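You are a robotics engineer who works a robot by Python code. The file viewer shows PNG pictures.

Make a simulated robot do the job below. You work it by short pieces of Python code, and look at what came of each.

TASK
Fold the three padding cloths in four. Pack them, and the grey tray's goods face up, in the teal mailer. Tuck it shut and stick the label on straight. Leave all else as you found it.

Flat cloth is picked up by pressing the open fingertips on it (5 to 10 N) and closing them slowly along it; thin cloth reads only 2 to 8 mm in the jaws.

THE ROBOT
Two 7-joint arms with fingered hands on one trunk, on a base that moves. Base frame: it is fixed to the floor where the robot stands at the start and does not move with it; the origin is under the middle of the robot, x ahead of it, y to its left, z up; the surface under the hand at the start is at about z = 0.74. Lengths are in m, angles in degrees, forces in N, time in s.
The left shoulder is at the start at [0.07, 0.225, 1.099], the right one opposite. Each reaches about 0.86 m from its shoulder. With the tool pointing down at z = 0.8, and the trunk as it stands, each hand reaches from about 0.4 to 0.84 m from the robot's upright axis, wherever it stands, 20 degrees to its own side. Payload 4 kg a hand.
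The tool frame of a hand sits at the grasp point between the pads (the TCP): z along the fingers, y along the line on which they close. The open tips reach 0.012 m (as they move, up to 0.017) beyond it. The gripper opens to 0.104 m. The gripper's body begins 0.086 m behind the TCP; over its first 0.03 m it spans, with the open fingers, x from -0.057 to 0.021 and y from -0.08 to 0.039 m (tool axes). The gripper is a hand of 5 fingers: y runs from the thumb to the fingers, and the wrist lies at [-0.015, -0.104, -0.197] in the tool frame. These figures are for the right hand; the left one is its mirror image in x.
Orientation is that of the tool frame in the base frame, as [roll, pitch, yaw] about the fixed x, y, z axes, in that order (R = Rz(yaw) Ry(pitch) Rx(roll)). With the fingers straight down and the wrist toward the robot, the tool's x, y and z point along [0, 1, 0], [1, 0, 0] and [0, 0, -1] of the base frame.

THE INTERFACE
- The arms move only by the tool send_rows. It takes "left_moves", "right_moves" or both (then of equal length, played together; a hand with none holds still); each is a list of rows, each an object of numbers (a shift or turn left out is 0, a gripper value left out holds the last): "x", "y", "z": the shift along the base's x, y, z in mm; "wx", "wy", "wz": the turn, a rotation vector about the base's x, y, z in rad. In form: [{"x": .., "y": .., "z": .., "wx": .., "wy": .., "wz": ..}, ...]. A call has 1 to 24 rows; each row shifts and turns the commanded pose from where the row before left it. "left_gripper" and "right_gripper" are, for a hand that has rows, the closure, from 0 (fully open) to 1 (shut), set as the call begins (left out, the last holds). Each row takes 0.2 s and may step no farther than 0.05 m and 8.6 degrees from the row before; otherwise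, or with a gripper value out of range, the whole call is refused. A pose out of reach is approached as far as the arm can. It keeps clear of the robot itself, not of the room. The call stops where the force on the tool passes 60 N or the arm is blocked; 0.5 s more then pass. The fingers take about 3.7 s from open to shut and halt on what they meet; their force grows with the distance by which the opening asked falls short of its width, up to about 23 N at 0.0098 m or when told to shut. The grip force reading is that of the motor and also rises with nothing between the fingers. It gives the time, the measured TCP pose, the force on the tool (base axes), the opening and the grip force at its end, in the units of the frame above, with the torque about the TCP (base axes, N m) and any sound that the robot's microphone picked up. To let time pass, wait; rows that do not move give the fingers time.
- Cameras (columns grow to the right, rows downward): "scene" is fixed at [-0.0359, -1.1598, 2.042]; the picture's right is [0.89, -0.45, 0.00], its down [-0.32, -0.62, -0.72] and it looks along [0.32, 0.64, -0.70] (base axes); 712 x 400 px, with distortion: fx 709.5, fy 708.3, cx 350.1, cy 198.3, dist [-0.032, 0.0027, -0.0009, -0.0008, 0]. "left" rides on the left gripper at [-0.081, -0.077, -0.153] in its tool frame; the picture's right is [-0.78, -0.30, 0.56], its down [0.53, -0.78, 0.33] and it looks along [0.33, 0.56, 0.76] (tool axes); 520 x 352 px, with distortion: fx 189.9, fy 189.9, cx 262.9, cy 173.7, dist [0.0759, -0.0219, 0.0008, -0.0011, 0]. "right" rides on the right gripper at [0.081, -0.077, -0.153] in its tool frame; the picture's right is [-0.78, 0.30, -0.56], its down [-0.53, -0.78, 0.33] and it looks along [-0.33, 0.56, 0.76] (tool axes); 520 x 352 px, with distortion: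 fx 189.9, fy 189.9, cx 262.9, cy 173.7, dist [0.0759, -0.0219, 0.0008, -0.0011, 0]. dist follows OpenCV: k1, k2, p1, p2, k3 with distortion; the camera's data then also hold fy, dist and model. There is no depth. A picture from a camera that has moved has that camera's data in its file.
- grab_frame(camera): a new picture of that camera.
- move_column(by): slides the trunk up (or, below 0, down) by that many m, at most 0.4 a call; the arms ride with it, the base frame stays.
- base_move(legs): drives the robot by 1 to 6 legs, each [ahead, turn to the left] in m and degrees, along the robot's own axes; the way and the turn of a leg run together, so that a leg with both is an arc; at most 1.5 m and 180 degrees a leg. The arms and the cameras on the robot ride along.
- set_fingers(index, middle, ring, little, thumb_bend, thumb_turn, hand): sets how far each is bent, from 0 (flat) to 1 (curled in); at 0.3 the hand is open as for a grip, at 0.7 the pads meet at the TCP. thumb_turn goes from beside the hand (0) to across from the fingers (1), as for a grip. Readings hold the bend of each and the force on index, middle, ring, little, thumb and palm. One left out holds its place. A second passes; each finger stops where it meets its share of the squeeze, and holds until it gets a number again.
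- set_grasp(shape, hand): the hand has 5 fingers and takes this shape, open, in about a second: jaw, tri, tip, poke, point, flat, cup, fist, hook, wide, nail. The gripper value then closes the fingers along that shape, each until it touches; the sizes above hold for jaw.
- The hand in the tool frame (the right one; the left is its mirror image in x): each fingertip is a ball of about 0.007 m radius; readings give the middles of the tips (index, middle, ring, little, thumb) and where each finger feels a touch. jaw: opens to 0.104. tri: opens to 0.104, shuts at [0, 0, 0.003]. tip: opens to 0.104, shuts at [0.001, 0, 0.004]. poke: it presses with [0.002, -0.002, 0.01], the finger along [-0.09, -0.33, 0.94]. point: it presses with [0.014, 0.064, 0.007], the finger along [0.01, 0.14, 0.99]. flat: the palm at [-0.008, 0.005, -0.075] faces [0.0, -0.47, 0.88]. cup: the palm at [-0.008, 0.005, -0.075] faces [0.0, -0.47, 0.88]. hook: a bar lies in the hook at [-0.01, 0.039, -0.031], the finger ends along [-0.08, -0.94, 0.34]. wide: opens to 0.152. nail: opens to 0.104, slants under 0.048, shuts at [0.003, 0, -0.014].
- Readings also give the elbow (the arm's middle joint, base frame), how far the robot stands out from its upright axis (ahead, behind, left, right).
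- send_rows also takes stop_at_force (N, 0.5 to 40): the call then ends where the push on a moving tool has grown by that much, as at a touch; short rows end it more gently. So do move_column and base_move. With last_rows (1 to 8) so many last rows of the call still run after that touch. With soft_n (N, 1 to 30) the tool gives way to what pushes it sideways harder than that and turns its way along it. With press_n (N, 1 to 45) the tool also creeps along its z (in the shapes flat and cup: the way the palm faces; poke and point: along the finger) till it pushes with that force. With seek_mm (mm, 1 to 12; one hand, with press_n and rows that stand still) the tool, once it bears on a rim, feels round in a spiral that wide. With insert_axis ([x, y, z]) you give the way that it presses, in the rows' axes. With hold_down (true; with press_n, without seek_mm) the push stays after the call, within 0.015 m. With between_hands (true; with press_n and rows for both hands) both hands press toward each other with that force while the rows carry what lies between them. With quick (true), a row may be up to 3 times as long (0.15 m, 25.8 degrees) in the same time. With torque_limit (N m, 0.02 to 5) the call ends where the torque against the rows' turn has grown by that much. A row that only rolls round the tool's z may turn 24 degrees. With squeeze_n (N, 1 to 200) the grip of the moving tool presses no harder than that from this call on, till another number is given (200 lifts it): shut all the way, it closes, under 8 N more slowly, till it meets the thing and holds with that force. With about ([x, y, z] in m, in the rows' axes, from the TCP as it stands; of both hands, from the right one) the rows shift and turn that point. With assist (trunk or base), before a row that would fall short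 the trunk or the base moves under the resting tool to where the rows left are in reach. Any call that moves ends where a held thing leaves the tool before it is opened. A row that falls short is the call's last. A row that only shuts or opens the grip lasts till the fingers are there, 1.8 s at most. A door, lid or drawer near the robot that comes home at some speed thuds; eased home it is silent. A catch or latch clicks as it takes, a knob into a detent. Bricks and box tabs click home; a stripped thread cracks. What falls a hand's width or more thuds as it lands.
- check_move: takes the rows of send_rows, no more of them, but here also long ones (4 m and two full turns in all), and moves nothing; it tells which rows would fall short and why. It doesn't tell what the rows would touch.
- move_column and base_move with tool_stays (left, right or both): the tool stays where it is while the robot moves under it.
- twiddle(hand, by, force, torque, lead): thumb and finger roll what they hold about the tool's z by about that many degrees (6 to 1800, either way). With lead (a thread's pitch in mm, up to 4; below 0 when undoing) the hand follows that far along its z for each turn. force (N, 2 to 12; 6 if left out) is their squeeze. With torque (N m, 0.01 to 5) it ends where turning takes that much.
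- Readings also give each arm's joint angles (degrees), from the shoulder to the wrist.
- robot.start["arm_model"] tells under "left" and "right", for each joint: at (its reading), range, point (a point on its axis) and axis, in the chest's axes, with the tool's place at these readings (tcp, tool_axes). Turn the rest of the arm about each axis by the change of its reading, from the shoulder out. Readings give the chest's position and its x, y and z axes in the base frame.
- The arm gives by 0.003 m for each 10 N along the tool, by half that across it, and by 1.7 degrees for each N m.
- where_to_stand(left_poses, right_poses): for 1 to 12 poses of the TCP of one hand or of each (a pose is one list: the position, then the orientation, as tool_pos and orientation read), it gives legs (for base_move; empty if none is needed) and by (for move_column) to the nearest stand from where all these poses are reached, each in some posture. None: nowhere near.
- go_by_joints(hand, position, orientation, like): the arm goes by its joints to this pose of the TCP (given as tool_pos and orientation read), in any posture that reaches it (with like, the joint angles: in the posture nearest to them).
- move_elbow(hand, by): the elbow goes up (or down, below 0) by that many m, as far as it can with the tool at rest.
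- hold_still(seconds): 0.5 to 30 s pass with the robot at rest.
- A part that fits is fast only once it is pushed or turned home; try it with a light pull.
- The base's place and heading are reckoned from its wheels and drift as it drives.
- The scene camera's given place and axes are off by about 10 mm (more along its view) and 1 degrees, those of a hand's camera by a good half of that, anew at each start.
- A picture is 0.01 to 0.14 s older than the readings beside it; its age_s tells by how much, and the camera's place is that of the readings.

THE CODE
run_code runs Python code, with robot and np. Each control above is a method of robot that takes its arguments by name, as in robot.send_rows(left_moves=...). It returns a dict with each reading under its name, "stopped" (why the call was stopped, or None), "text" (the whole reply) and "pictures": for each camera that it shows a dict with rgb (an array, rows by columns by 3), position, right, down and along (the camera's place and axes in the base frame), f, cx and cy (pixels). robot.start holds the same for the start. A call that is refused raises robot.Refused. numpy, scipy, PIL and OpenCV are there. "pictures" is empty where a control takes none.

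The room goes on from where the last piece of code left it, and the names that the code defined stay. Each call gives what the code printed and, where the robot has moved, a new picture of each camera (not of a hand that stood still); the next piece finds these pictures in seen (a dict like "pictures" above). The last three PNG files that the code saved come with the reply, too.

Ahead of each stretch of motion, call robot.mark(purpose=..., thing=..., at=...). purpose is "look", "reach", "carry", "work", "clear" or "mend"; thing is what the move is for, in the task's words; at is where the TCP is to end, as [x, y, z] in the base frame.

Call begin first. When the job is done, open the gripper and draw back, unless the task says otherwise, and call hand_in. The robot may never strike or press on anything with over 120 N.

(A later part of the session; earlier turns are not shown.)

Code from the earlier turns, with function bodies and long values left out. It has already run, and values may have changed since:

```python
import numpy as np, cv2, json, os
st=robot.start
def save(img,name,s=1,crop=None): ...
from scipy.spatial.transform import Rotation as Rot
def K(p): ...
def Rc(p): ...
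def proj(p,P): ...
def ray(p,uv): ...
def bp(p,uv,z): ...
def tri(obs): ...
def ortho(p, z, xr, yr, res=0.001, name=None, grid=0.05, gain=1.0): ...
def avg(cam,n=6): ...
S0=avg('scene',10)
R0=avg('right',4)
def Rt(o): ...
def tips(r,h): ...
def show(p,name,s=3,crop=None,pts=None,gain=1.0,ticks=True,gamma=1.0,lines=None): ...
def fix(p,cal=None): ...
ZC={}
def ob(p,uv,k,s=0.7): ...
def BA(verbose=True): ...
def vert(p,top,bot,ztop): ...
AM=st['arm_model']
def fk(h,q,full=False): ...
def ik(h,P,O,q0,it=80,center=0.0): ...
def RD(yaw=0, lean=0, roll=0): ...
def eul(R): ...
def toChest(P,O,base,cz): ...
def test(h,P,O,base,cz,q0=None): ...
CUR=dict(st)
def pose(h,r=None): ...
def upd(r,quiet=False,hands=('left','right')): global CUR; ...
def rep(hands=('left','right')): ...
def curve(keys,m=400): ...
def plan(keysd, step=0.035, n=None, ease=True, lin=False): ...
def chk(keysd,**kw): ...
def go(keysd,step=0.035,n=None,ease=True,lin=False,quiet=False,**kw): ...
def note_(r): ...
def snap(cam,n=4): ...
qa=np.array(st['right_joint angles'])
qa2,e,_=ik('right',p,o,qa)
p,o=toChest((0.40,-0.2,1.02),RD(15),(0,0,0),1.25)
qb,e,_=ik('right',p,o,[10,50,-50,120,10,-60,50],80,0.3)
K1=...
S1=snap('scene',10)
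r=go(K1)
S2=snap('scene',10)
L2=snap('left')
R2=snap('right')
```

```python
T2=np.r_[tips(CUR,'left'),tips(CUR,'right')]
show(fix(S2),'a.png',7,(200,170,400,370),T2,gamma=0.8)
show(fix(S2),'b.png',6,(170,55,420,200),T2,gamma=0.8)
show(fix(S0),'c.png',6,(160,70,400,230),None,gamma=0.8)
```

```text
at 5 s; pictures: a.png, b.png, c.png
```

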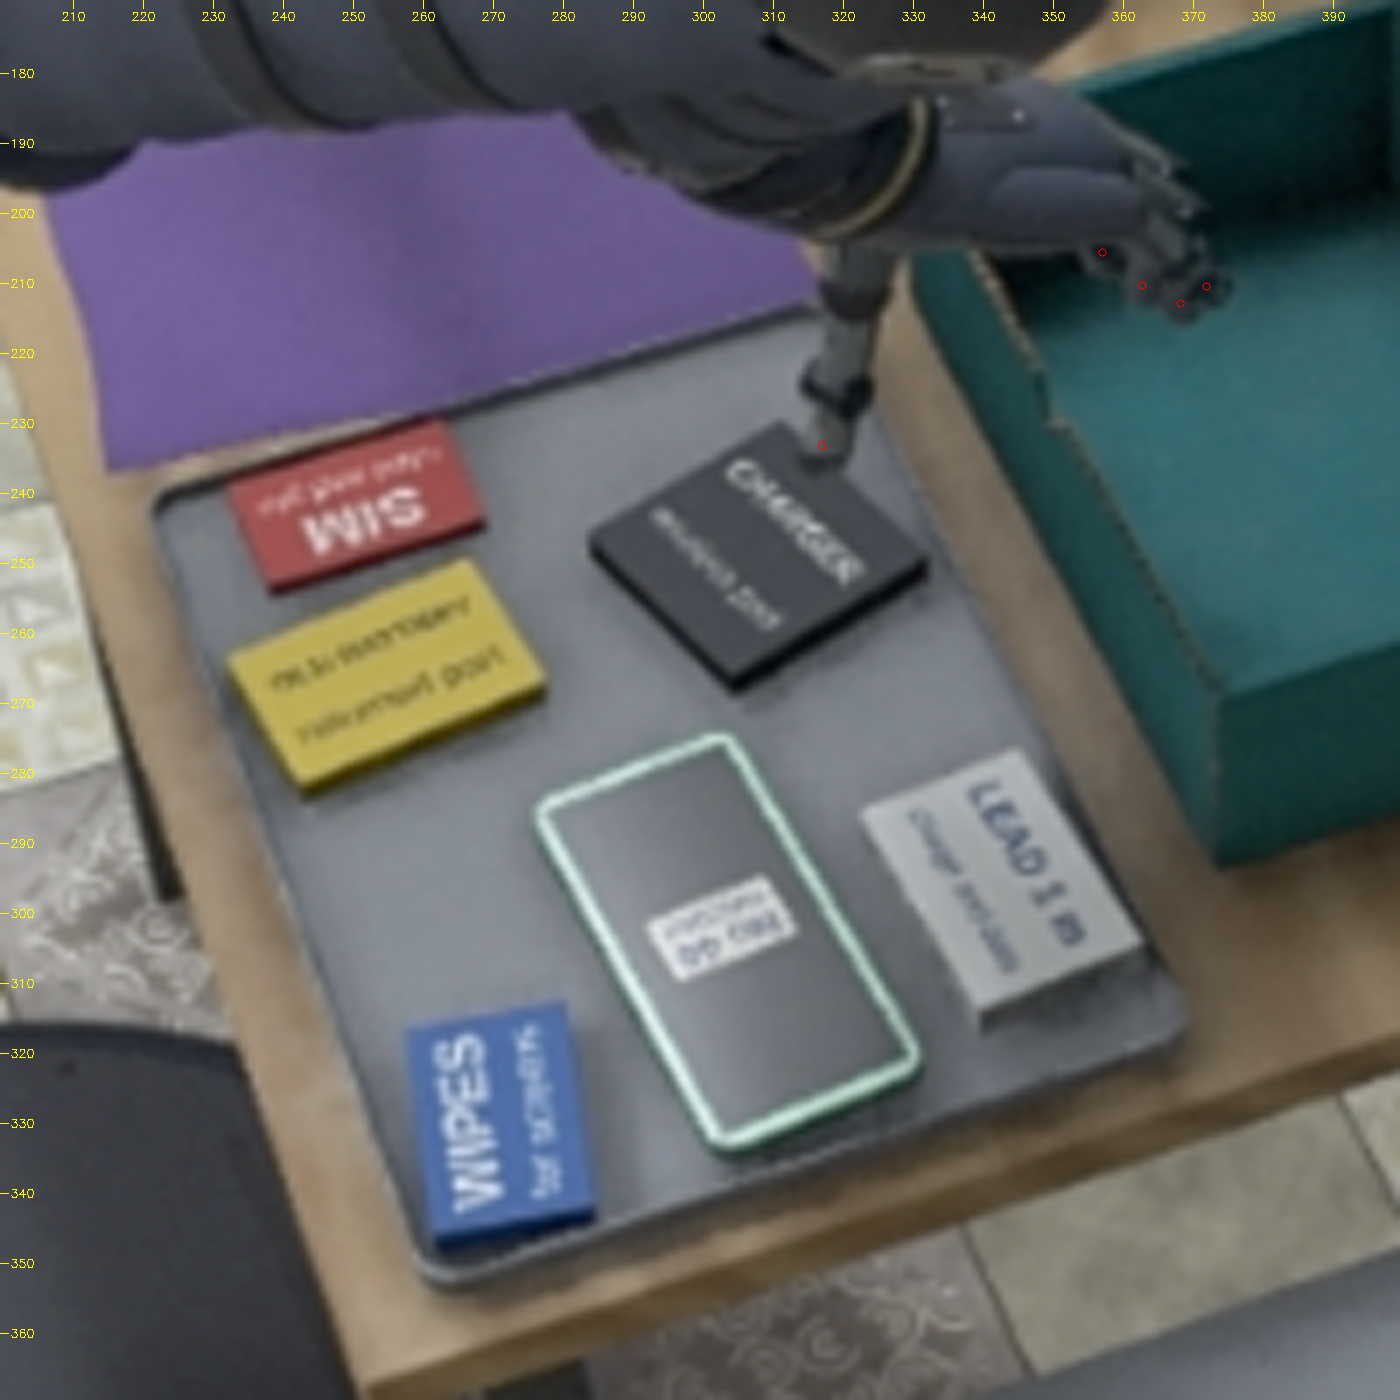

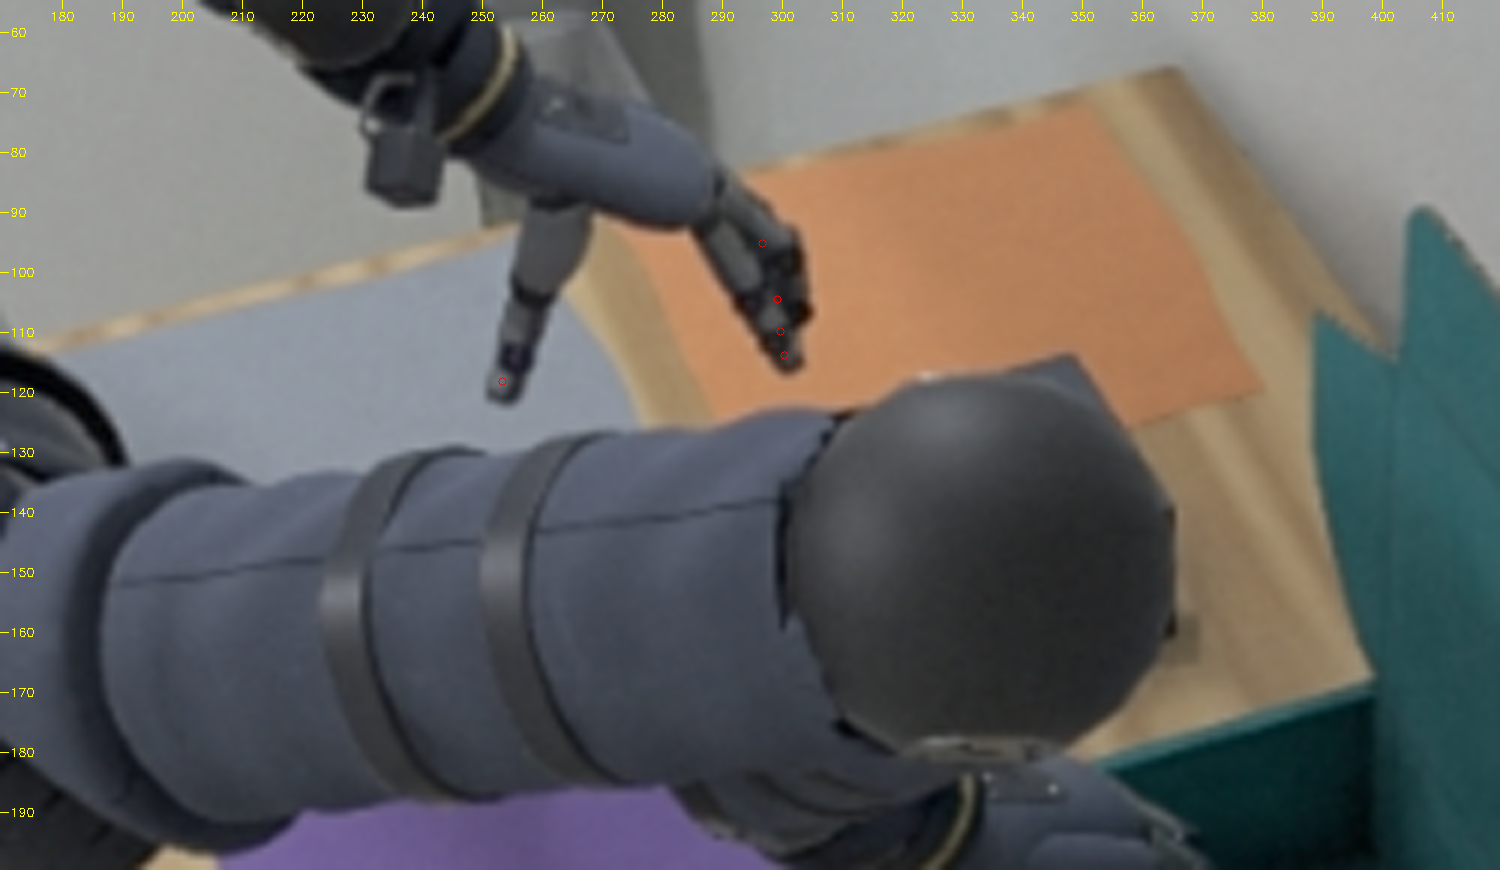

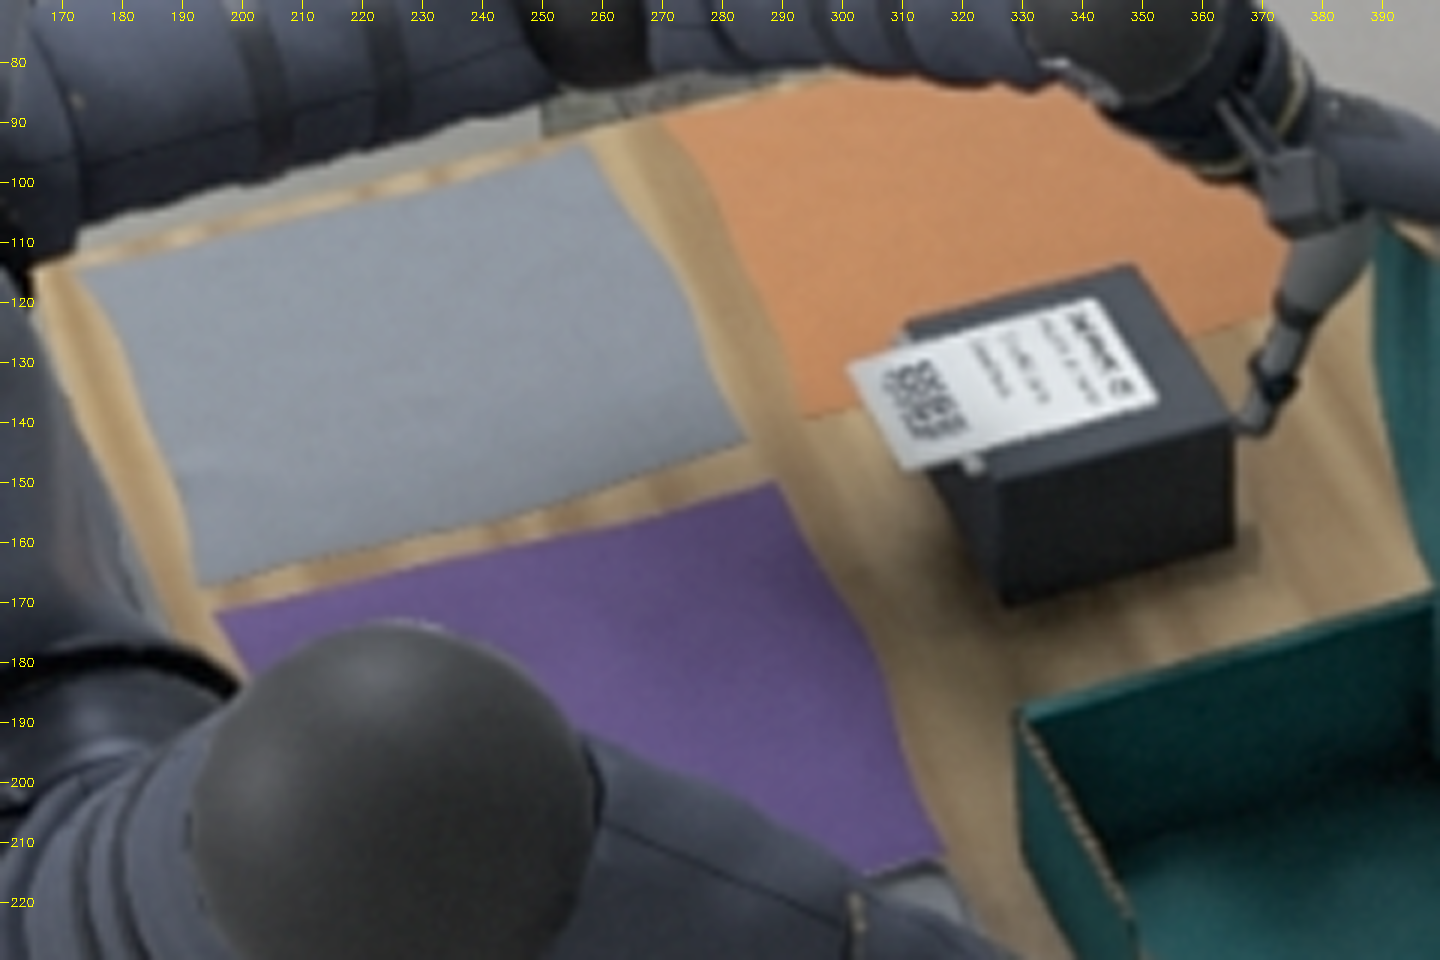

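```python
ob(S2,(253.5,119),T2[4],0.8);ob(S2,(300.6,114.3),T2[0],0.8);ob(S2,(317.3,234),T2[9],0.8);ob(S2,(368.3,213),T2[7],1)
def pt(k,*a):
    for p,uv in a: ob(p,uv,k)
pt('chg_fl',(S2,(311,229.7)),(R2,(146.5,185.7)))
pt('chg_fr',(S2,(332,249.3)),(R2,(201.3,216.5)))
pt('chg_nr',(S2,(304.5,266.3)),(R2,(164.8,278.3)))
pt('chg_nl',(S2,(283.7,246.3)),(R2,(91,248)))
pt('sim_fr',(S2,(269,243.5)),(R2,(38.7,254.3)))
pt('bat_fl',(S2,(266.6,249.2)),(R2,(35.5,280.3)))
pt('bat_fr',(S2,(277.7,266.3)),(R2,(96,316.3)))
pt('lead_nl',(S2,(322.5,285.3)),(R2,(214.5,303)))
pt('lead_nr',(R2,(260,343.7)))
pt('box_flt',(S0,(328.7,187.5)),(R2,(174,106.5)),(L2,(464,19.5)))
pt('box_flb',(S0,(329.7,212)),(R2,(163.5,138.7)),(L2,(449.5,81.3)))
pt('box_frb',(S2,(373.3,294)),(R0,(117,173)))
pt('box_frt',(S2,(374,269.3)),(R0,(117,139)))
pt('pur_fl',(S0,(289,149.7)),(L2,(296.5,220)))
pt('pur_fr',(S0,(317.5,211.5)),(L2,(458,101.3)),(R2,(137.3,137.7)))
pt('gry_fr',(S0,(284.7,143)),(L2,(283.3,233)))
pt('gry_fl',(S0,(256.8,93.8)),(L2,(184,318.5)))
pt('org_nr',(S0,(293.5,139.7)),(L2,(273,220)))
pt('lab_fl',(L2,(243.7,135.5)));pt('lab_fr',(L2,(276,102.3)))
pt('lab_nl',(S0,(300.7,130.3)),(L2,(275.5,182)))
pt('lab_nr',(S0,(310.7,148.2)),(L2,(319.3,142.5)))
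pt('wingR_top',(R2,(465.5,147)),(S0,(454,184)))
for k in('chg_fr','chg_nr','chg_nl'): ZC[k]=('chg_fl',0.0007)
for k in('pur_fr','gry_fr','gry_fl','org_nr'): ZC[k]=('pur_fl',0.001)
ZC['box_frb']=('box_flb',0.001);ZC['box_frt']=('box_flt',0.001);ZC['lead_nl']=('lead_nr',0.001)
P=BA()
s=fix(S0); zc=P['pur_fl'][2]
CL={'grey':bp(s,[(172.7,115),(192.5,167.5),(284.7,143),(256.8,93.8)],zc),
'purple':bp(s,[(195,171.7),(214.8,237),(317.5,211.5),(289,149.7)],zc),
'orange':bp(s,[(269.7,89),(293.5,139.7),(380.7,119.7),(351,71.3)],zc)}
for k,v in CL.items(): print(k,'nl,nr,fr,fl',v[:,:2].round(3).tolist(),np.linalg.norm(v-np.roll(v,-1,0),axis=1).round(3))
print('table',bp(s,[(165,114.3),(251.5,367.3),(366,65.7)],zc).round(3))
```

```text
scene [ 1.3  5.  -2.1] [-0.01 -1.17  0.37]
left [-0.1 -0.7  3.6] [ 0.13 -0.1  -0.29]
right [ 1.4 -1.4 -5.8] [ 0.17 -0.3  -0.54]
bat_fl [ 0.2483 -0.1061  0.8338]
bat_fr [ 0.2516 -0.1656  0.8343]
box_flb [ 0.4312 -0.0538  0.821 ]
box_flt [ 0.431  -0.0536  0.9031]
box_frb [ 0.4105 -0.3216  0.8209]
box_frt [ 0.4101 -0.3229  0.9032]
box_rl [ 0.609  -0.0693  0.9038]
chg_fl [ 0.3639 -0.096   0.8328]
chg_fr [ 0.3816 -0.1737  0.8328]
chg_nl [ 0.2867 -0.114   0.8327]
chg_nr [ 0.3045 -0.1919  0.8328]
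disp_fl [0.6074 0.2009 0.8844]
gry_fl [0.4503 0.4903 0.8186]
gry_fr [0.4349 0.2422 0.8185]
lab_fl [0.5773 0.1756 0.8932]
lab_fr [0.5713 0.1002 0.8932]
lab_nl [0.4627 0.1843 0.8927]
lab_nr [0.4575 0.1087 0.8916]
lead_fr [ 0.3719 -0.3458  0.8343]
lead_nl [ 0.3171 -0.2604  0.8344]
lead_nr [ 0.3174 -0.3462  0.8343]
org_nr [0.4631 0.2444 0.8186]
pur_fl [0.4351 0.2118 0.8186]
pur_fr [ 0.4065 -0.035   0.8188]
shelf_bot [ 0.4613 -0.4233  1.0316]
shelf_top [ 0.4601 -0.4224  1.0478]
sim_fr [ 0.2616 -0.0891  0.8294]
wingL_top [ 0.6096 -0.0777  1.0698]
wingR_top [ 0.5881 -0.3247  1.0716]
big: []
grey nl,nr,fr,fl [[0.201, 0.504], [0.184, 0.261], [0.436, 0.242], [0.449, 0.488]] [0.244 0.252 0.246 0.249]
purple nl,nr,fr,fl [[0.185, 0.242], [0.157, -0.001], [0.407, -0.035], [0.435, 0.211]] [0.245 0.252 0.248 0.252]
orange nl,nr,fr,fl [[0.492, 0.493], [0.462, 0.244], [0.712, 0.212], [0.744, 0.463]] [0.251 0.252 0.253 0.254]
table [[ 0.182  0.518  0.819]
 [ 0.109 -0.373  0.819]
 [ 0.798  0.469  0.819]]
at 5 s; pictures: none, as the robot has not moved
```

```python
ZT=0.819
robot.mark(purpose='reach',thing='purple padding cloth',at=[0.27,0.41,0.95])
r=upd(robot.base_move(legs=[[-0.05,-68],[-0.17,0],[-0.05,68]])); note_(r)
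S3=snap('scene',8);L3=snap('left');R3=snap('right')
T3=np.r_[tips(CUR,'left'),tips(CUR,'right')]
lines=[np.r_[v,v[:1]] for v in CL.values()]
show(fix(S3),'a.png',4,(80,20,420,330),T3,gamma=0.8,lines=lines)
show(fix(R3),'b.png',3,gamma=0.8,lines=lines);show(fix(L3),'c.png',3,gamma=0.8,lines=lines)
```

```text
t 12.9 stopped None base [-0.1437, 0.2078, 0.4] cz 1.248 {}
  left [0.2641, 0.4111, 0.9516] [-180.0, -0.1, 75.4] F [1.4, 0.0, 0.3] w 0.1037 gf 0.1 ff [0.0, 0.1, 0.0, 0.0, 0.0, 0.1] q [50.8, 68.0, -71.3, 139.0, 35.6, -68.1, 60.5] el [0.036, 0.733, 1.164]
  right [0.2462, 0.0108, 0.9509] [-179.9, 0.2, 105.3] F [-0.2, 0.8, -0.1] w 0.1037 gf 0.1 ff [0.1, 0.0, 0.0, 0.1, 0.0, 0.1] q [-53.3, 136.0, 18.5, 142.6, 17.4, -47.1, 113.7] el [0.134, -0.24, 1.378]
at 13 s; pictures: scene, right, left, a.png, b.png, c.png
```

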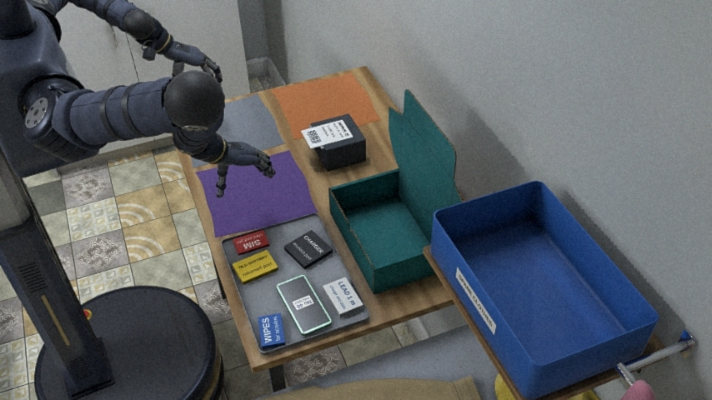

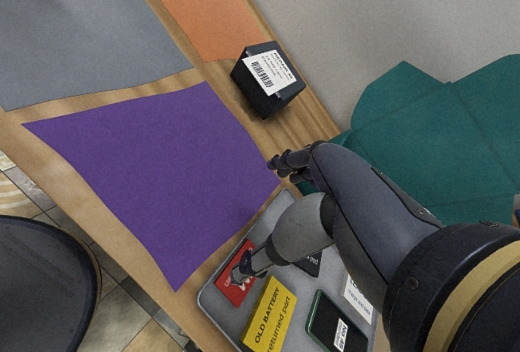

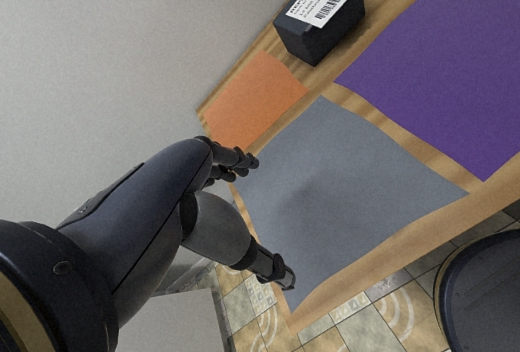

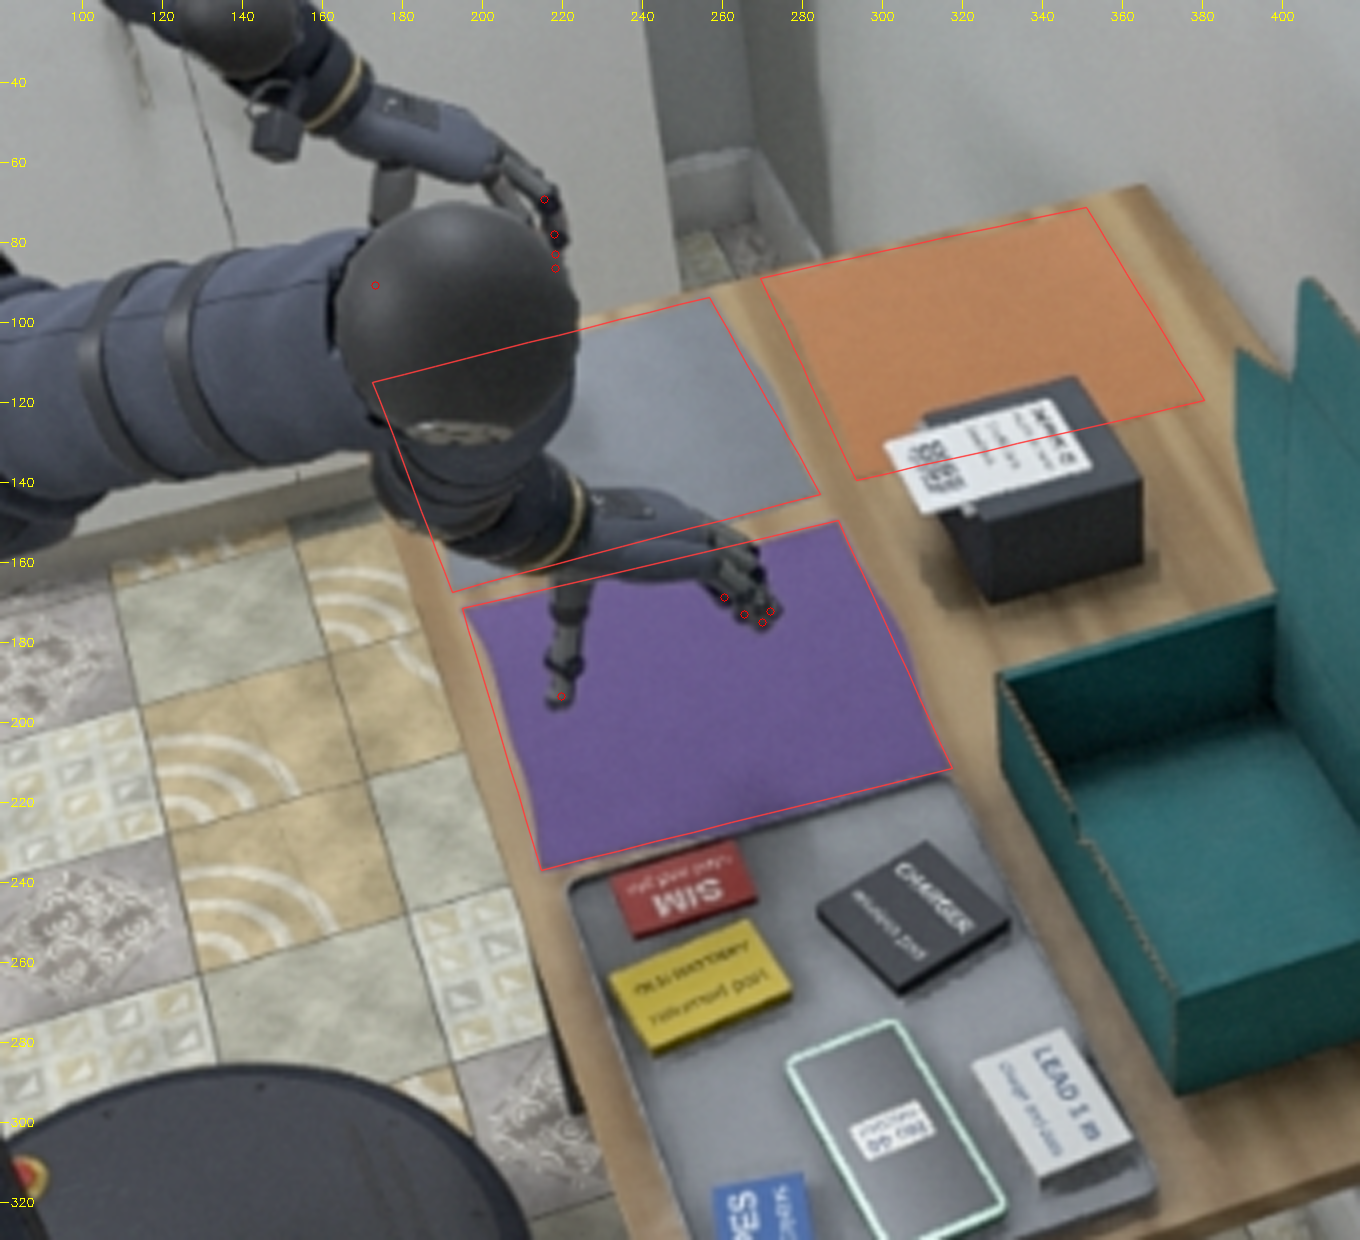

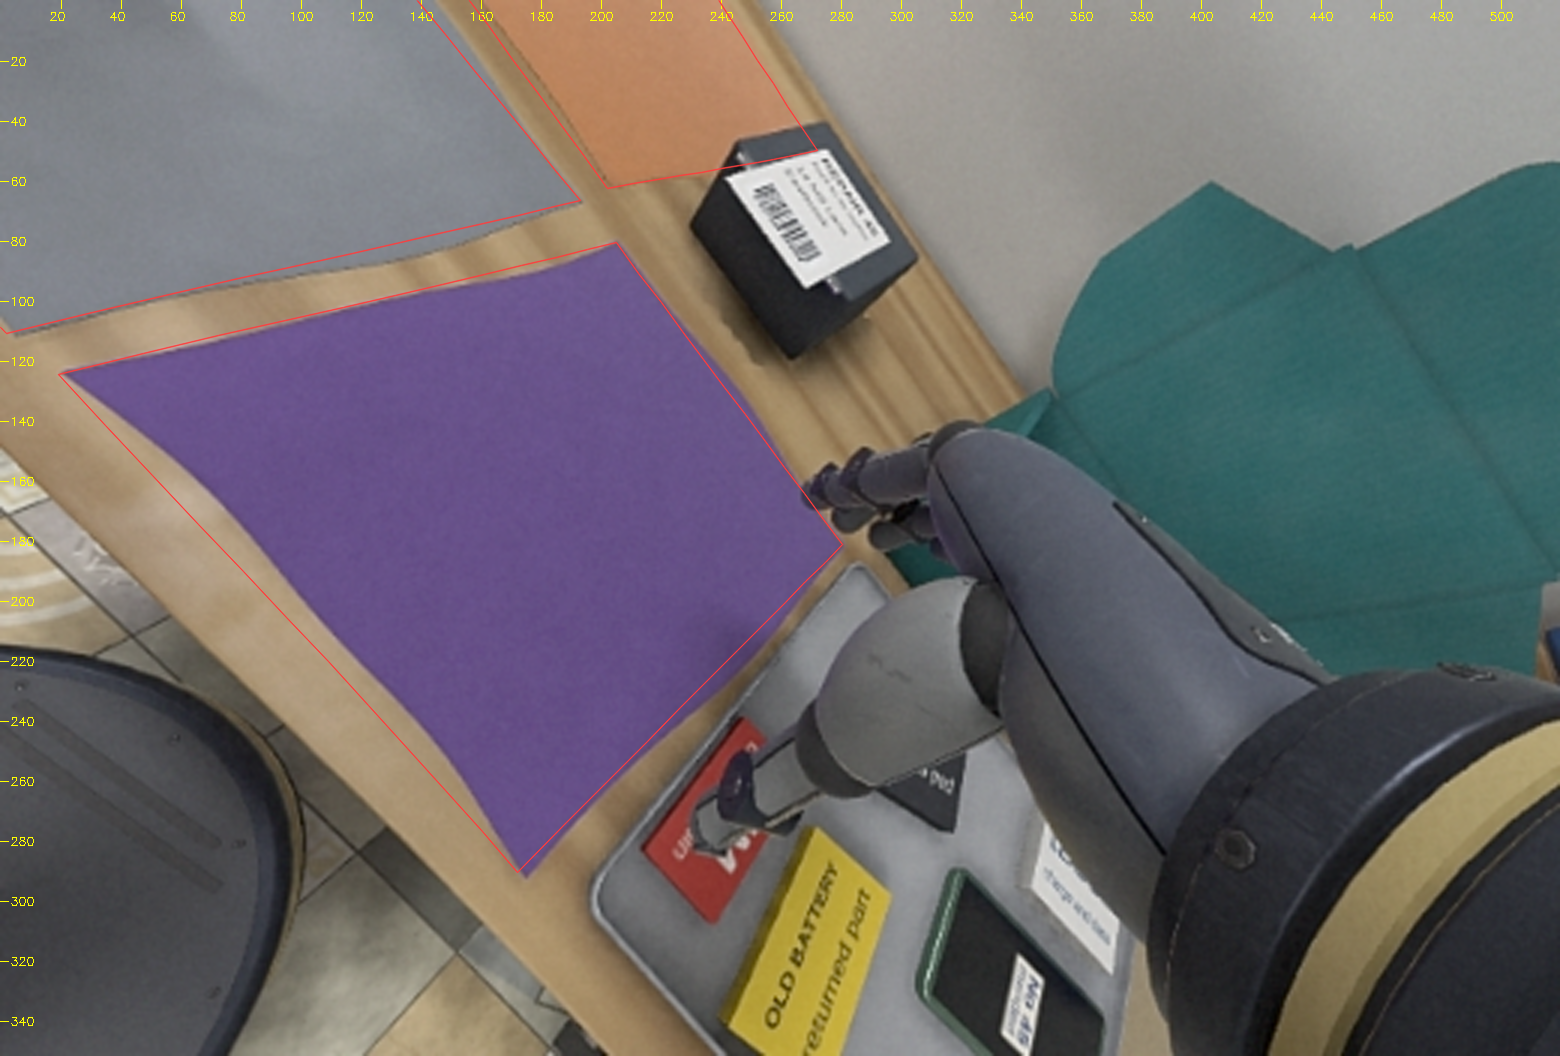

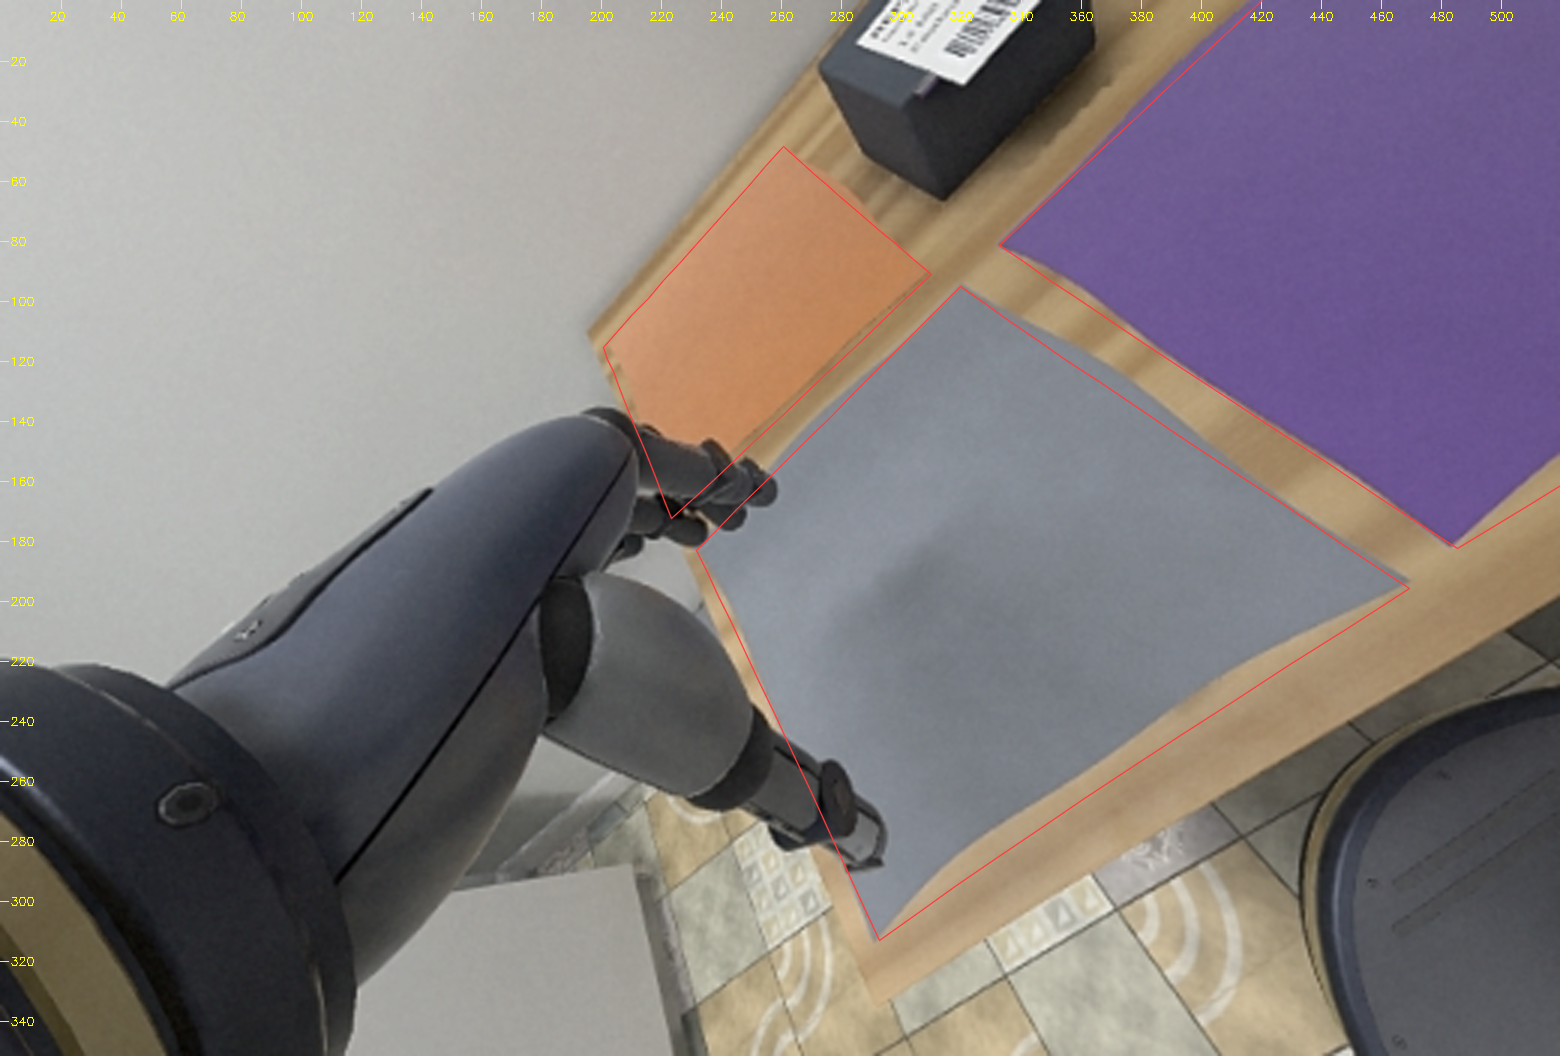

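```python
r3=fix(R3);l3=fix(L3)
print(bp(r3,[(21.5,123.7),(175,292.5),(281,181),(205,80.3)],ZT).round(4))
print(bp(l3,[(291.5,313.5),(468.5,193.7),(320,95.5),(231,183)],ZT).round(4), bp(l3,[(483,181.3),(333,81)],ZT).round(4))
CL['purple']=np.array([[0.187,0.241,ZT],[0.157,-0.003,ZT],[0.407,-0.035,ZT],[0.435,0.211,ZT]])
CL['grey']=np.array([[0.201,0.506,ZT],[0.186,0.261,ZT],[0.436,0.242,ZT],[0.450,0.490,ZT]])
def base(): return CUR['robot x, y, heading']
def cz(): return CUR['chest position'][2]
def simj(h,qb,n=9):
    qa=np.array(CUR[h+'_joint angles']); b=base(); Rb=Rot.from_euler('z',b[2],degrees=True).as_matrix(); o=np.array([b[0],b[1],cz()])
    for t in np.linspace(0,1,n):
        P_,O_,pts,_=fk(h,qa+(np.array(qb)-qa)*t,True); print((Rb@P_+o).round(3),eul(Rb@O_).round(),(Rb@pts[3]+o).round(2))
tgt=((0.20,0.025,0.90),RD(11))
p,o=toChest(*tgt,base(),cz()); qb,e,el=ik('right',p,o,[20,60,-55,130,20,-60,55],80,0.3); print(qb.round(),e)
simj('right',qb)
```

```text
[[ 0.1869  0.2419  0.819 ]
 [ 0.1574 -0.0057  0.819 ]
 [ 0.408  -0.0359  0.819 ]
 [ 0.4352  0.2108  0.819 ]]
[[0.2014 0.5064 0.819 ]
 [0.1859 0.2603 0.819 ]
 [0.4339 0.2424 0.819 ]
 [0.4502 0.4893 0.819 ]] [[0.1868 0.2428 0.819 ]
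 [0.4347 0.2103 0.819 ]]
[ 14.  61. -52. 142.  14. -77.  62.] 0.03132755728357003
[0.246 0.011 0.951] [-180.    0.  105.] [ 0.13 -0.24  1.38]
[ 0.262 -0.058  0.963] [177.   6.  98.] [ 0.08 -0.28  1.38]
[ 0.26  -0.112  0.966] [175.   9.  91.] [ 0.04 -0.31  1.36]
[ 0.248 -0.144  0.958] [174.  10.  85.] [-0.01 -0.33  1.33]
[ 0.233 -0.154  0.941] [175.  10.  82.] [-0.04 -0.34  1.28]
[ 0.22 -0.14  0.92] [177.   8.  82.] [-0.05 -0.35  1.23]
[ 0.213 -0.105  0.9  ] [179.   6.  85.] [-0.06 -0.34  1.18]
[ 0.211 -0.054  0.887] [-179.    4.   90.] [-0.04 -0.32  1.13]
[0.21  0.008 0.884] [-179.    2.   99.] [-0.02 -0.3   1.08]
at 13 s; pictures: none, as the robot has not moved
```

```python
def dist(h,Pp,O,b,c):
    p,o=toChest(Pp,O,b,c); w=p+o@np.array([-0.015 if h=='right' else 0.015,-0.104,-0.197]); return round(float(np.linalg.norm(w-np.array(AM[h]['point'][1]))),3)
poses=[('right',(0.185,0.02,0.835),RD(11)),('right',(0.19,0.02,0.88),RD(11)),('right',(0.24,0.015,0.92),RD(11,8)),('right',(0.41,-0.01,0.84),RD(11,25)),
('left',(0.21,0.215,0.835),RD(-25)),('left',(0.43,0.19,0.84),RD(-25,25)),('left',(0.225,0.48,0.88),RD(-22)),('right',(0.43,0.27,0.84),RD(14,25))]
for b,c in [(base(),1.30),(base(),1.33),((-0.08,0.21,0),1.35)]:
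    print(b,c,[dist(*p,b,c) for p in poses])
    for p in poses: print('   ',p[0],p[1],test(*p,b,c,[30,40,-60,100,20,-70,50]))
```

```text
[-0.1437, 0.2078, 0.4] 1.3 [0.311, 0.276, 0.295, 0.531, 0.37, 0.599, 0.322, 0.612]
    right (0.185, 0.02, 0.835) (array([ -2.,  55., -52., 129.,  -4., -60.,  63.]), np.float64(0.0), array([ 0.08, -0.49, -0.2 ]), 15)
    right (0.19, 0.02, 0.88) (array([  2.,  58., -52., 136.,   2., -66.,  62.]), np.float64(0.0), array([ 0.09, -0.5 , -0.19]), 8)
    right (0.24, 0.015, 0.92) (array([ 26.,  58., -57., 133.,  28., -74.,  57.]), np.float64(0.0), array([ 0.16, -0.5 , -0.16]), 11)
    right (0.41, -0.01, 0.84) (array([ 48.,  35., -64.,  76.,  53., -70.,  26.]), np.float64(0.0), array([ 0.28, -0.4 , -0.18]), 45)
    left (0.21, 0.215, 0.835) (array([  9.,  23., -60., 117.,  -4., -72.,  41.]), np.float64(0.0), array([ 0.13,  0.34, -0.3 ]), 27)
    left (0.43, 0.19, 0.84) (array([ 56.,  -0., -71.,  49.,  48., -70.,  22.]), np.float64(0.0), array([ 0.35,  0.21, -0.18]), 23)
    left (0.225, 0.48, 0.88) (array([  8.,  75., -51., 127.,  21., -39.,  49.]), np.float64(0.0), array([ 0.1 ,  0.54, -0.1 ]), 17)
    right (0.43, 0.27, 0.84) (array([ 57.,  -7., -70.,  42.,  44., -70.,  35.]), np.float64(0.0), array([ 0.35, -0.17, -0.17]), 16)
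[-0.1437, 0.2078, 0.4] 1.33 [0.337, 0.301, 0.314, 0.545, 0.392, 0.612, 0.343, 0.624]
    right (0.185, 0.02, 0.835) (array([ -4.,  53., -52., 124.,  -7., -56.,  63.]), np.float64(0.0), array([ 0.07, -0.48, -0.21]), 20)
    right (0.19, 0.02, 0.88) (array([ -0.,  56., -52., 131.,  -2., -62.,  62.]), np.float64(0.0), array([ 0.08, -0.49, -0.2 ]), 13)
    right (0.24, 0.015, 0.92) (array([ 21.,  56., -56., 129.,  23., -71.,  55.]), np.float64(0.0), array([ 0.15, -0.49, -0.18]), 15)
    right (0.41, -0.01, 0.84) (array([ 45.,  32., -62.,  71.,  50., -68.,  23.]), np.float64(0.0), array([ 0.28, -0.39, -0.2 ]), 47)
    left (0.21, 0.215, 0.835) (array([  7.,  23., -60., 112.,  -6., -66.,  42.]), np.float64(0.0), array([ 0.12,  0.34, -0.31]), 32)
    left (0.43, 0.19, 0.84) (array([ 54.,  -3., -68.,  42.,  45., -66.,  19.]), np.float64(0.0), array([ 0.34,  0.19, -0.19]), 20)
    left (0.225, 0.48, 0.88) (array([  6.,  72., -52., 123.,  18., -37.,  48.]), np.float64(0.0), array([ 0.1 ,  0.53, -0.12]), 21)
    right (0.43, 0.27, 0.84) (array([ 55., -10., -67.,  34.,  41., -66.,  31.]), np.float64(0.0), array([ 0.34, -0.15, -0.18]), 13)
(-0.08, 0.21, 0) 1.35 [0.332, 0.291, 0.284, 0.503, 0.381, 0.57, 0.324, 0.585]
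    right (0.185, 0.02, 0.835) (array([-11.,  55., -57., 125., -20., -54.,  72.]), np.float64(0.0), array([ 0.04, -0.48, -0.2 ]), 19)
    right (0.19, 0.02, 0.88) (array([ -9.,  59., -57., 133., -16., -60.,  70.]), np.float64(0.0), array([ 0.05, -0.5 , -0.19]), 11)
    right (0.24, 0.015, 0.92) (array([  8.,  59., -55., 135.,  12., -70.,  59.]), np.float64(0.0), array([ 0.11, -0.5 , -0.18]), 9)
    right (0.41, -0.01, 0.84) (array([ 37.,  38., -62.,  84.,  46., -67.,  31.]), np.float64(0.0), array([ 0.24, -0.42, -0.21]), 48)
    left (0.21, 0.215, 0.835) (array([ -3.,  24., -62., 114., -17., -64.,  45.]), np.float64(0.0), array([ 0.06,  0.34, -0.31]), 30)
    left (0.43, 0.19, 0.84) (array([ 47.,   5., -72.,  62.,  40., -70.,  31.]), np.float64(0.0), array([ 0.32,  0.23, -0.22]), 28)
    left (0.225, 0.48, 0.88) (array([ -2.,  76., -56., 127.,  -5., -35.,  67.]), np.float64(0.0), array([ 0.08,  0.54, -0.1 ]), 17)
    right (0.43, 0.27, 0.84) (array([ 48.,  -2., -73.,  56.,  37., -71.,  43.]), np.float64(0.0), array([ 0.32, -0.2 , -0.22]), 21)
at 13 s; pictures: none, as the robot has not moved
```

```python
robot.mark(purpose='reach',thing='purple padding cloth',at=[0.19,0.02,0.87])
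upd(robot.move_column(by=0.06,tool_stays='both'),True)
tgt=((0.19,0.02,0.895),RD(11))
p,o=toChest(*tgt,base(),cz()); qb,e,el=ik('right',p,o,[2,58,-52,136,2,-66,62],80,0.3); print(qb.round(),e)
simj('right',qb,5)
r=upd(robot.go_by_joints(hand='right',position=list(tgt[0]),orientation=[float(v) for v in eul(tgt[1])],like=[float(v) for v in qb])); note_(r)
def dirv(yaw): return np.array([np.cos(np.radians(yaw)),np.sin(np.radians(yaw)),0.])
def cframe(c):
    u=(c[3]-c[0]+c[2]-c[1]);u/=np.linalg.norm(u); return u,np.array([-u[1],u[0],0]),np.degrees(np.arctan2(u[1],u[0]))
c=CL['purple'];u,v,cy=cframe(c);print(cy)
yl,yr=cy-18,cy+18
PL=c[0]+u*0.006-v*0.018+dirv(yl)*0.025; PR=c[1]+u*0.006+v*0.018+dirv(yr)*0.025
print(PL,PR)
r=go({'left':[((0.235,0.30,0.92),RD(-20)),((*PL[:2],0.85),RD(yl))],'right':[((0.189,0.019,0.875),RD(yr)),((*PR[:2],0.85),RD(yr))]},step=0.022,left_gripper=0.66,right_gripper=0.66)
print(CUR['left_fingertips'],CUR['right_fingertips'],CUR['left_bend'])
```

```text
[  2.  59. -51. 138.   3. -67.  61.] 9.921650191030583e-17
[0.247 0.011 0.951] [-180.    0.  105.] [ 0.17 -0.22  1.39]
[ 0.258 -0.135  0.974] [175.  12.  92.] [ 0.07 -0.3   1.4 ]
[ 0.216 -0.184  0.953] [176.  14.  84.] [-0.03 -0.34  1.34]
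[ 0.188 -0.123  0.907] [-180.    8.   87.] [-0.07 -0.34  1.23]
[0.19  0.02  0.895] [180.  -0. 101.] [-0.05 -0.29  1.12]
t 17.9 stopped None base [-0.1436, 0.2078, 0.4] cz 1.3087 {}
  left [0.2644, 0.4112, 0.9515] [-180.0, -0.1, 75.3] F [0.7, -0.5, -0.6] w 0.1037 gf 0.0 ff [0.0, 0.1, 0.0, 0.0, 0.1, 0.0] q [43.7, 65.6, -75.5, 133.3, 24.5, -62.0, 62.9] el [0.033, 0.727, 1.201]
  right [0.1899, 0.0204, 0.8949] [180.0, 0.1, 100.9] F [1.1, -0.6, -0.7] w 0.1037 gf 0.3 ff [0.1, 0.1, 0.0, 0.0, 0.1, 0.1] q [0.4, 57.5, -48.9, 137.3, 2.6, -67.1, 59.9] el [-0.056, -0.287, 1.119]
-7.096694166575359
[0.21337007 0.21179295 0.819     ] [0.18972653 0.01884964 0.819     ]
t 20.6 stopped None base [-0.1436, 0.2078, 0.4] cz 1.3085 {}
  left [0.2132, 0.2116, 0.8501] [-179.9, -0.1, 65.2] F [0.9, 0.0, 1.3] w 0.0346 gf 0.1 ff [0.0, 0.1, 0.0, 0.0, 0.0, 0.0] q [35.3, 29.0, -87.8, 117.2, 2.7, -73.5, 67.3] el [0.097, 0.577, 1.066]
  right [0.1898, 0.0179, 0.8497] [180.0, 0.0, 100.9] F [-0.2, 0.7, -0.4] w 0.0346 gf 0.1 ff [0.0, 0.0, 0.0, 0.0, 0.1, 0.0] q [-2.3, 55.1, -50.3, 129.9, -2.3, -60.5, 60.8] el [-0.067, -0.278, 1.107]
  >> left joints allow a turn about the tool's z of: [70.0, -80.0] | right joints allow a turn about the tool's z of: [100.0, -280.0]
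[[-0.0073, 0.0258, 0.0039], [0.0107, 0.0255, 0.0037], [0.0272, 0.0246, -0.0005], [0.0432, 0.0271, -0.0115], [-0.0004, -0.0259, 0.0032]] [[0.0054, 0.0237, 0.0036], [-0.0106, 0.0253, 0.0045], [-0.0265, 0.0256, 0.0], [-0.0425, 0.0284, -0.0125], [0.0001, -0.0248, 0.0031]] [0.56, 0.56, 0.56, 0.56, 0.57, 1.0]
at 21 s; pictures: scene, right, left
```

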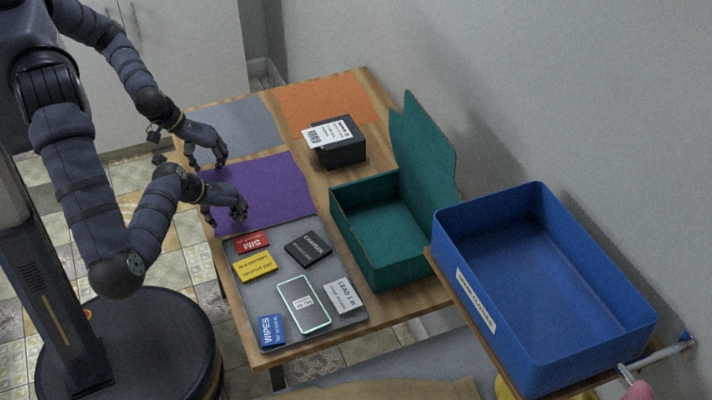

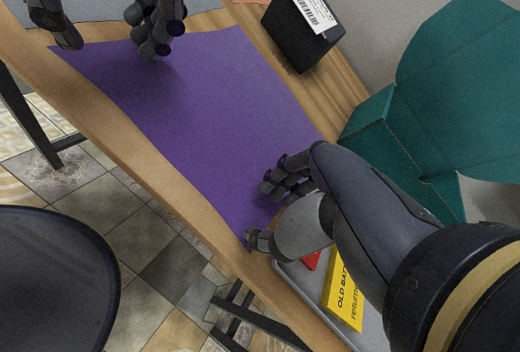

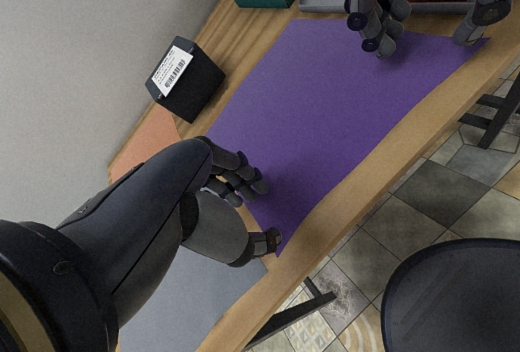

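```python
def Z(n=1): return [dict(x=0,y=0,z=0) for _ in range(n)]
def send(quiet=False,**kw):
    r=upd(robot.send_rows(**kw),True)
    hs=[h for h in('left','right') if h+'_moves' in kw]
    if not quiet: rep(hs); note_(r)
    return r
robot.mark(purpose='work',thing='purple padding cloth',at=[*PR[:2],0.83])
dn=[dict(z=-8),dict(z=-6),dict(z=-3)]
send(True,left_moves=dn,right_moves=dn)
send(left_moves=Z(4),right_moves=Z(4),press_n=7)
print(tips(CUR,'left').round(4),tips(CUR,'right').round(4))
send(left_moves=Z(9),right_moves=Z(9),press_n=7,left_gripper=1.0,right_gripper=1.0)
print(tips(CUR,'left').round(4),tips(CUR,'right').round(4))
Ra=snap('right');La=snap('left')
show(Ra,'a.png',5,(20,0,330,290),gamma=0.7,ticks=False);show(La,'b.png',5,(190,0,520,290),gamma=0.7,ticks=False)
```

```text
t 23.0 stopped None base [-0.1436, 0.2078, 0.4] cz 1.3086 {}
  left [0.2133, 0.2117, 0.8321] [180.0, -0.1, 65.2] F [1.8, 2.4, 8.2] w 0.0352 gf 0.1 ff [0.0, 0.0, 0.0, 0.1, 0.0, 0.1] q [33.9, 28.7, -88.1, 114.2, 1.0, -70.7, 67.6] el [0.091, 0.576, 1.061]
  right [0.19, 0.0188, 0.8326] [180.0, 0.1, 100.9] F [-0.2, -1.2, 6.8] w 0.0352 gf 0.1 ff [0.0, 0.0, 0.0, 0.1, 0.1, 0.1] q [-2.9, 53.5, -50.7, 126.7, -3.9, -58.4, 60.9] el [-0.069, -0.273, 1.1]
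  >> left_mean force: [1.88, 1.61, 5.57] | right_mean force: [-0.17, -0.96, 5.85] | left joints allow a turn about the tool's z of: [70.0, -80.0] | right joints allow a turn about the tool's z of: [110.0, -280.0]
[[0.2337 0.1943 0.8282]
 [0.2404 0.212  0.8285]
 [0.247  0.2261 0.8326]
 [0.256  0.2395 0.8437]
 [0.1896 0.2222 0.8289]] [[ 0.2123  0.0286  0.829 ]
 [ 0.2168  0.0132  0.8281]
 [ 0.2201 -0.0024  0.8326]
 [ 0.2259 -0.0175  0.8452]
 [ 0.1648  0.0141  0.8299]]
t 26.5 stopped None base [-0.1437, 0.2078, 0.4] cz 1.3085 {}
  left [0.2129, 0.21, 0.8324] [179.8, 0.1, 65.1] F [0.2, -3.0, 7.1] w 0.0 gf 22.9 ff [0.0, 0.1, 0.0, 0.1, 0.0, 0.1] q [33.8, 28.6, -88.1, 114.1, 0.7, -70.5, 67.6] el [0.091, 0.575, 1.06]
  right [0.19, 0.0203, 0.8334] [179.7, -0.2, 101.0] F [0.5, 3.2, 6.5] w 0.0 gf 22.6 ff [0.1, 0.1, 0.1, 0.0, 0.0, 0.1] q [-3.0, 53.5, -50.7, 126.7, -4.0, -58.1, 61.0] el [-0.069, -0.272, 1.099]
  >> left_mean force: [1.19, -2.86, 6.84] | right_mean force: [0.52, 2.84, 6.61] | left joints allow a turn about the tool's z of: [70.0, -80.0] | right joints allow a turn about the tool's z of: [110.0, -280.0]
[[0.2111 0.2042 0.8287]
 [0.221  0.2187 0.8285]
 [0.2245 0.2346 0.8315]
 [0.2326 0.2476 0.8434]
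 [0.2096 0.2131 0.8292]] [[ 0.1931  0.0272  0.8298]
 [ 0.1968  0.0089  0.8286]
 [ 0.1941 -0.0061  0.8315]
 [ 0.2006 -0.022   0.8462]
 [ 0.1799  0.0172  0.8298]]
at 27 s; pictures: scene, right, left, a.png, b.png
```

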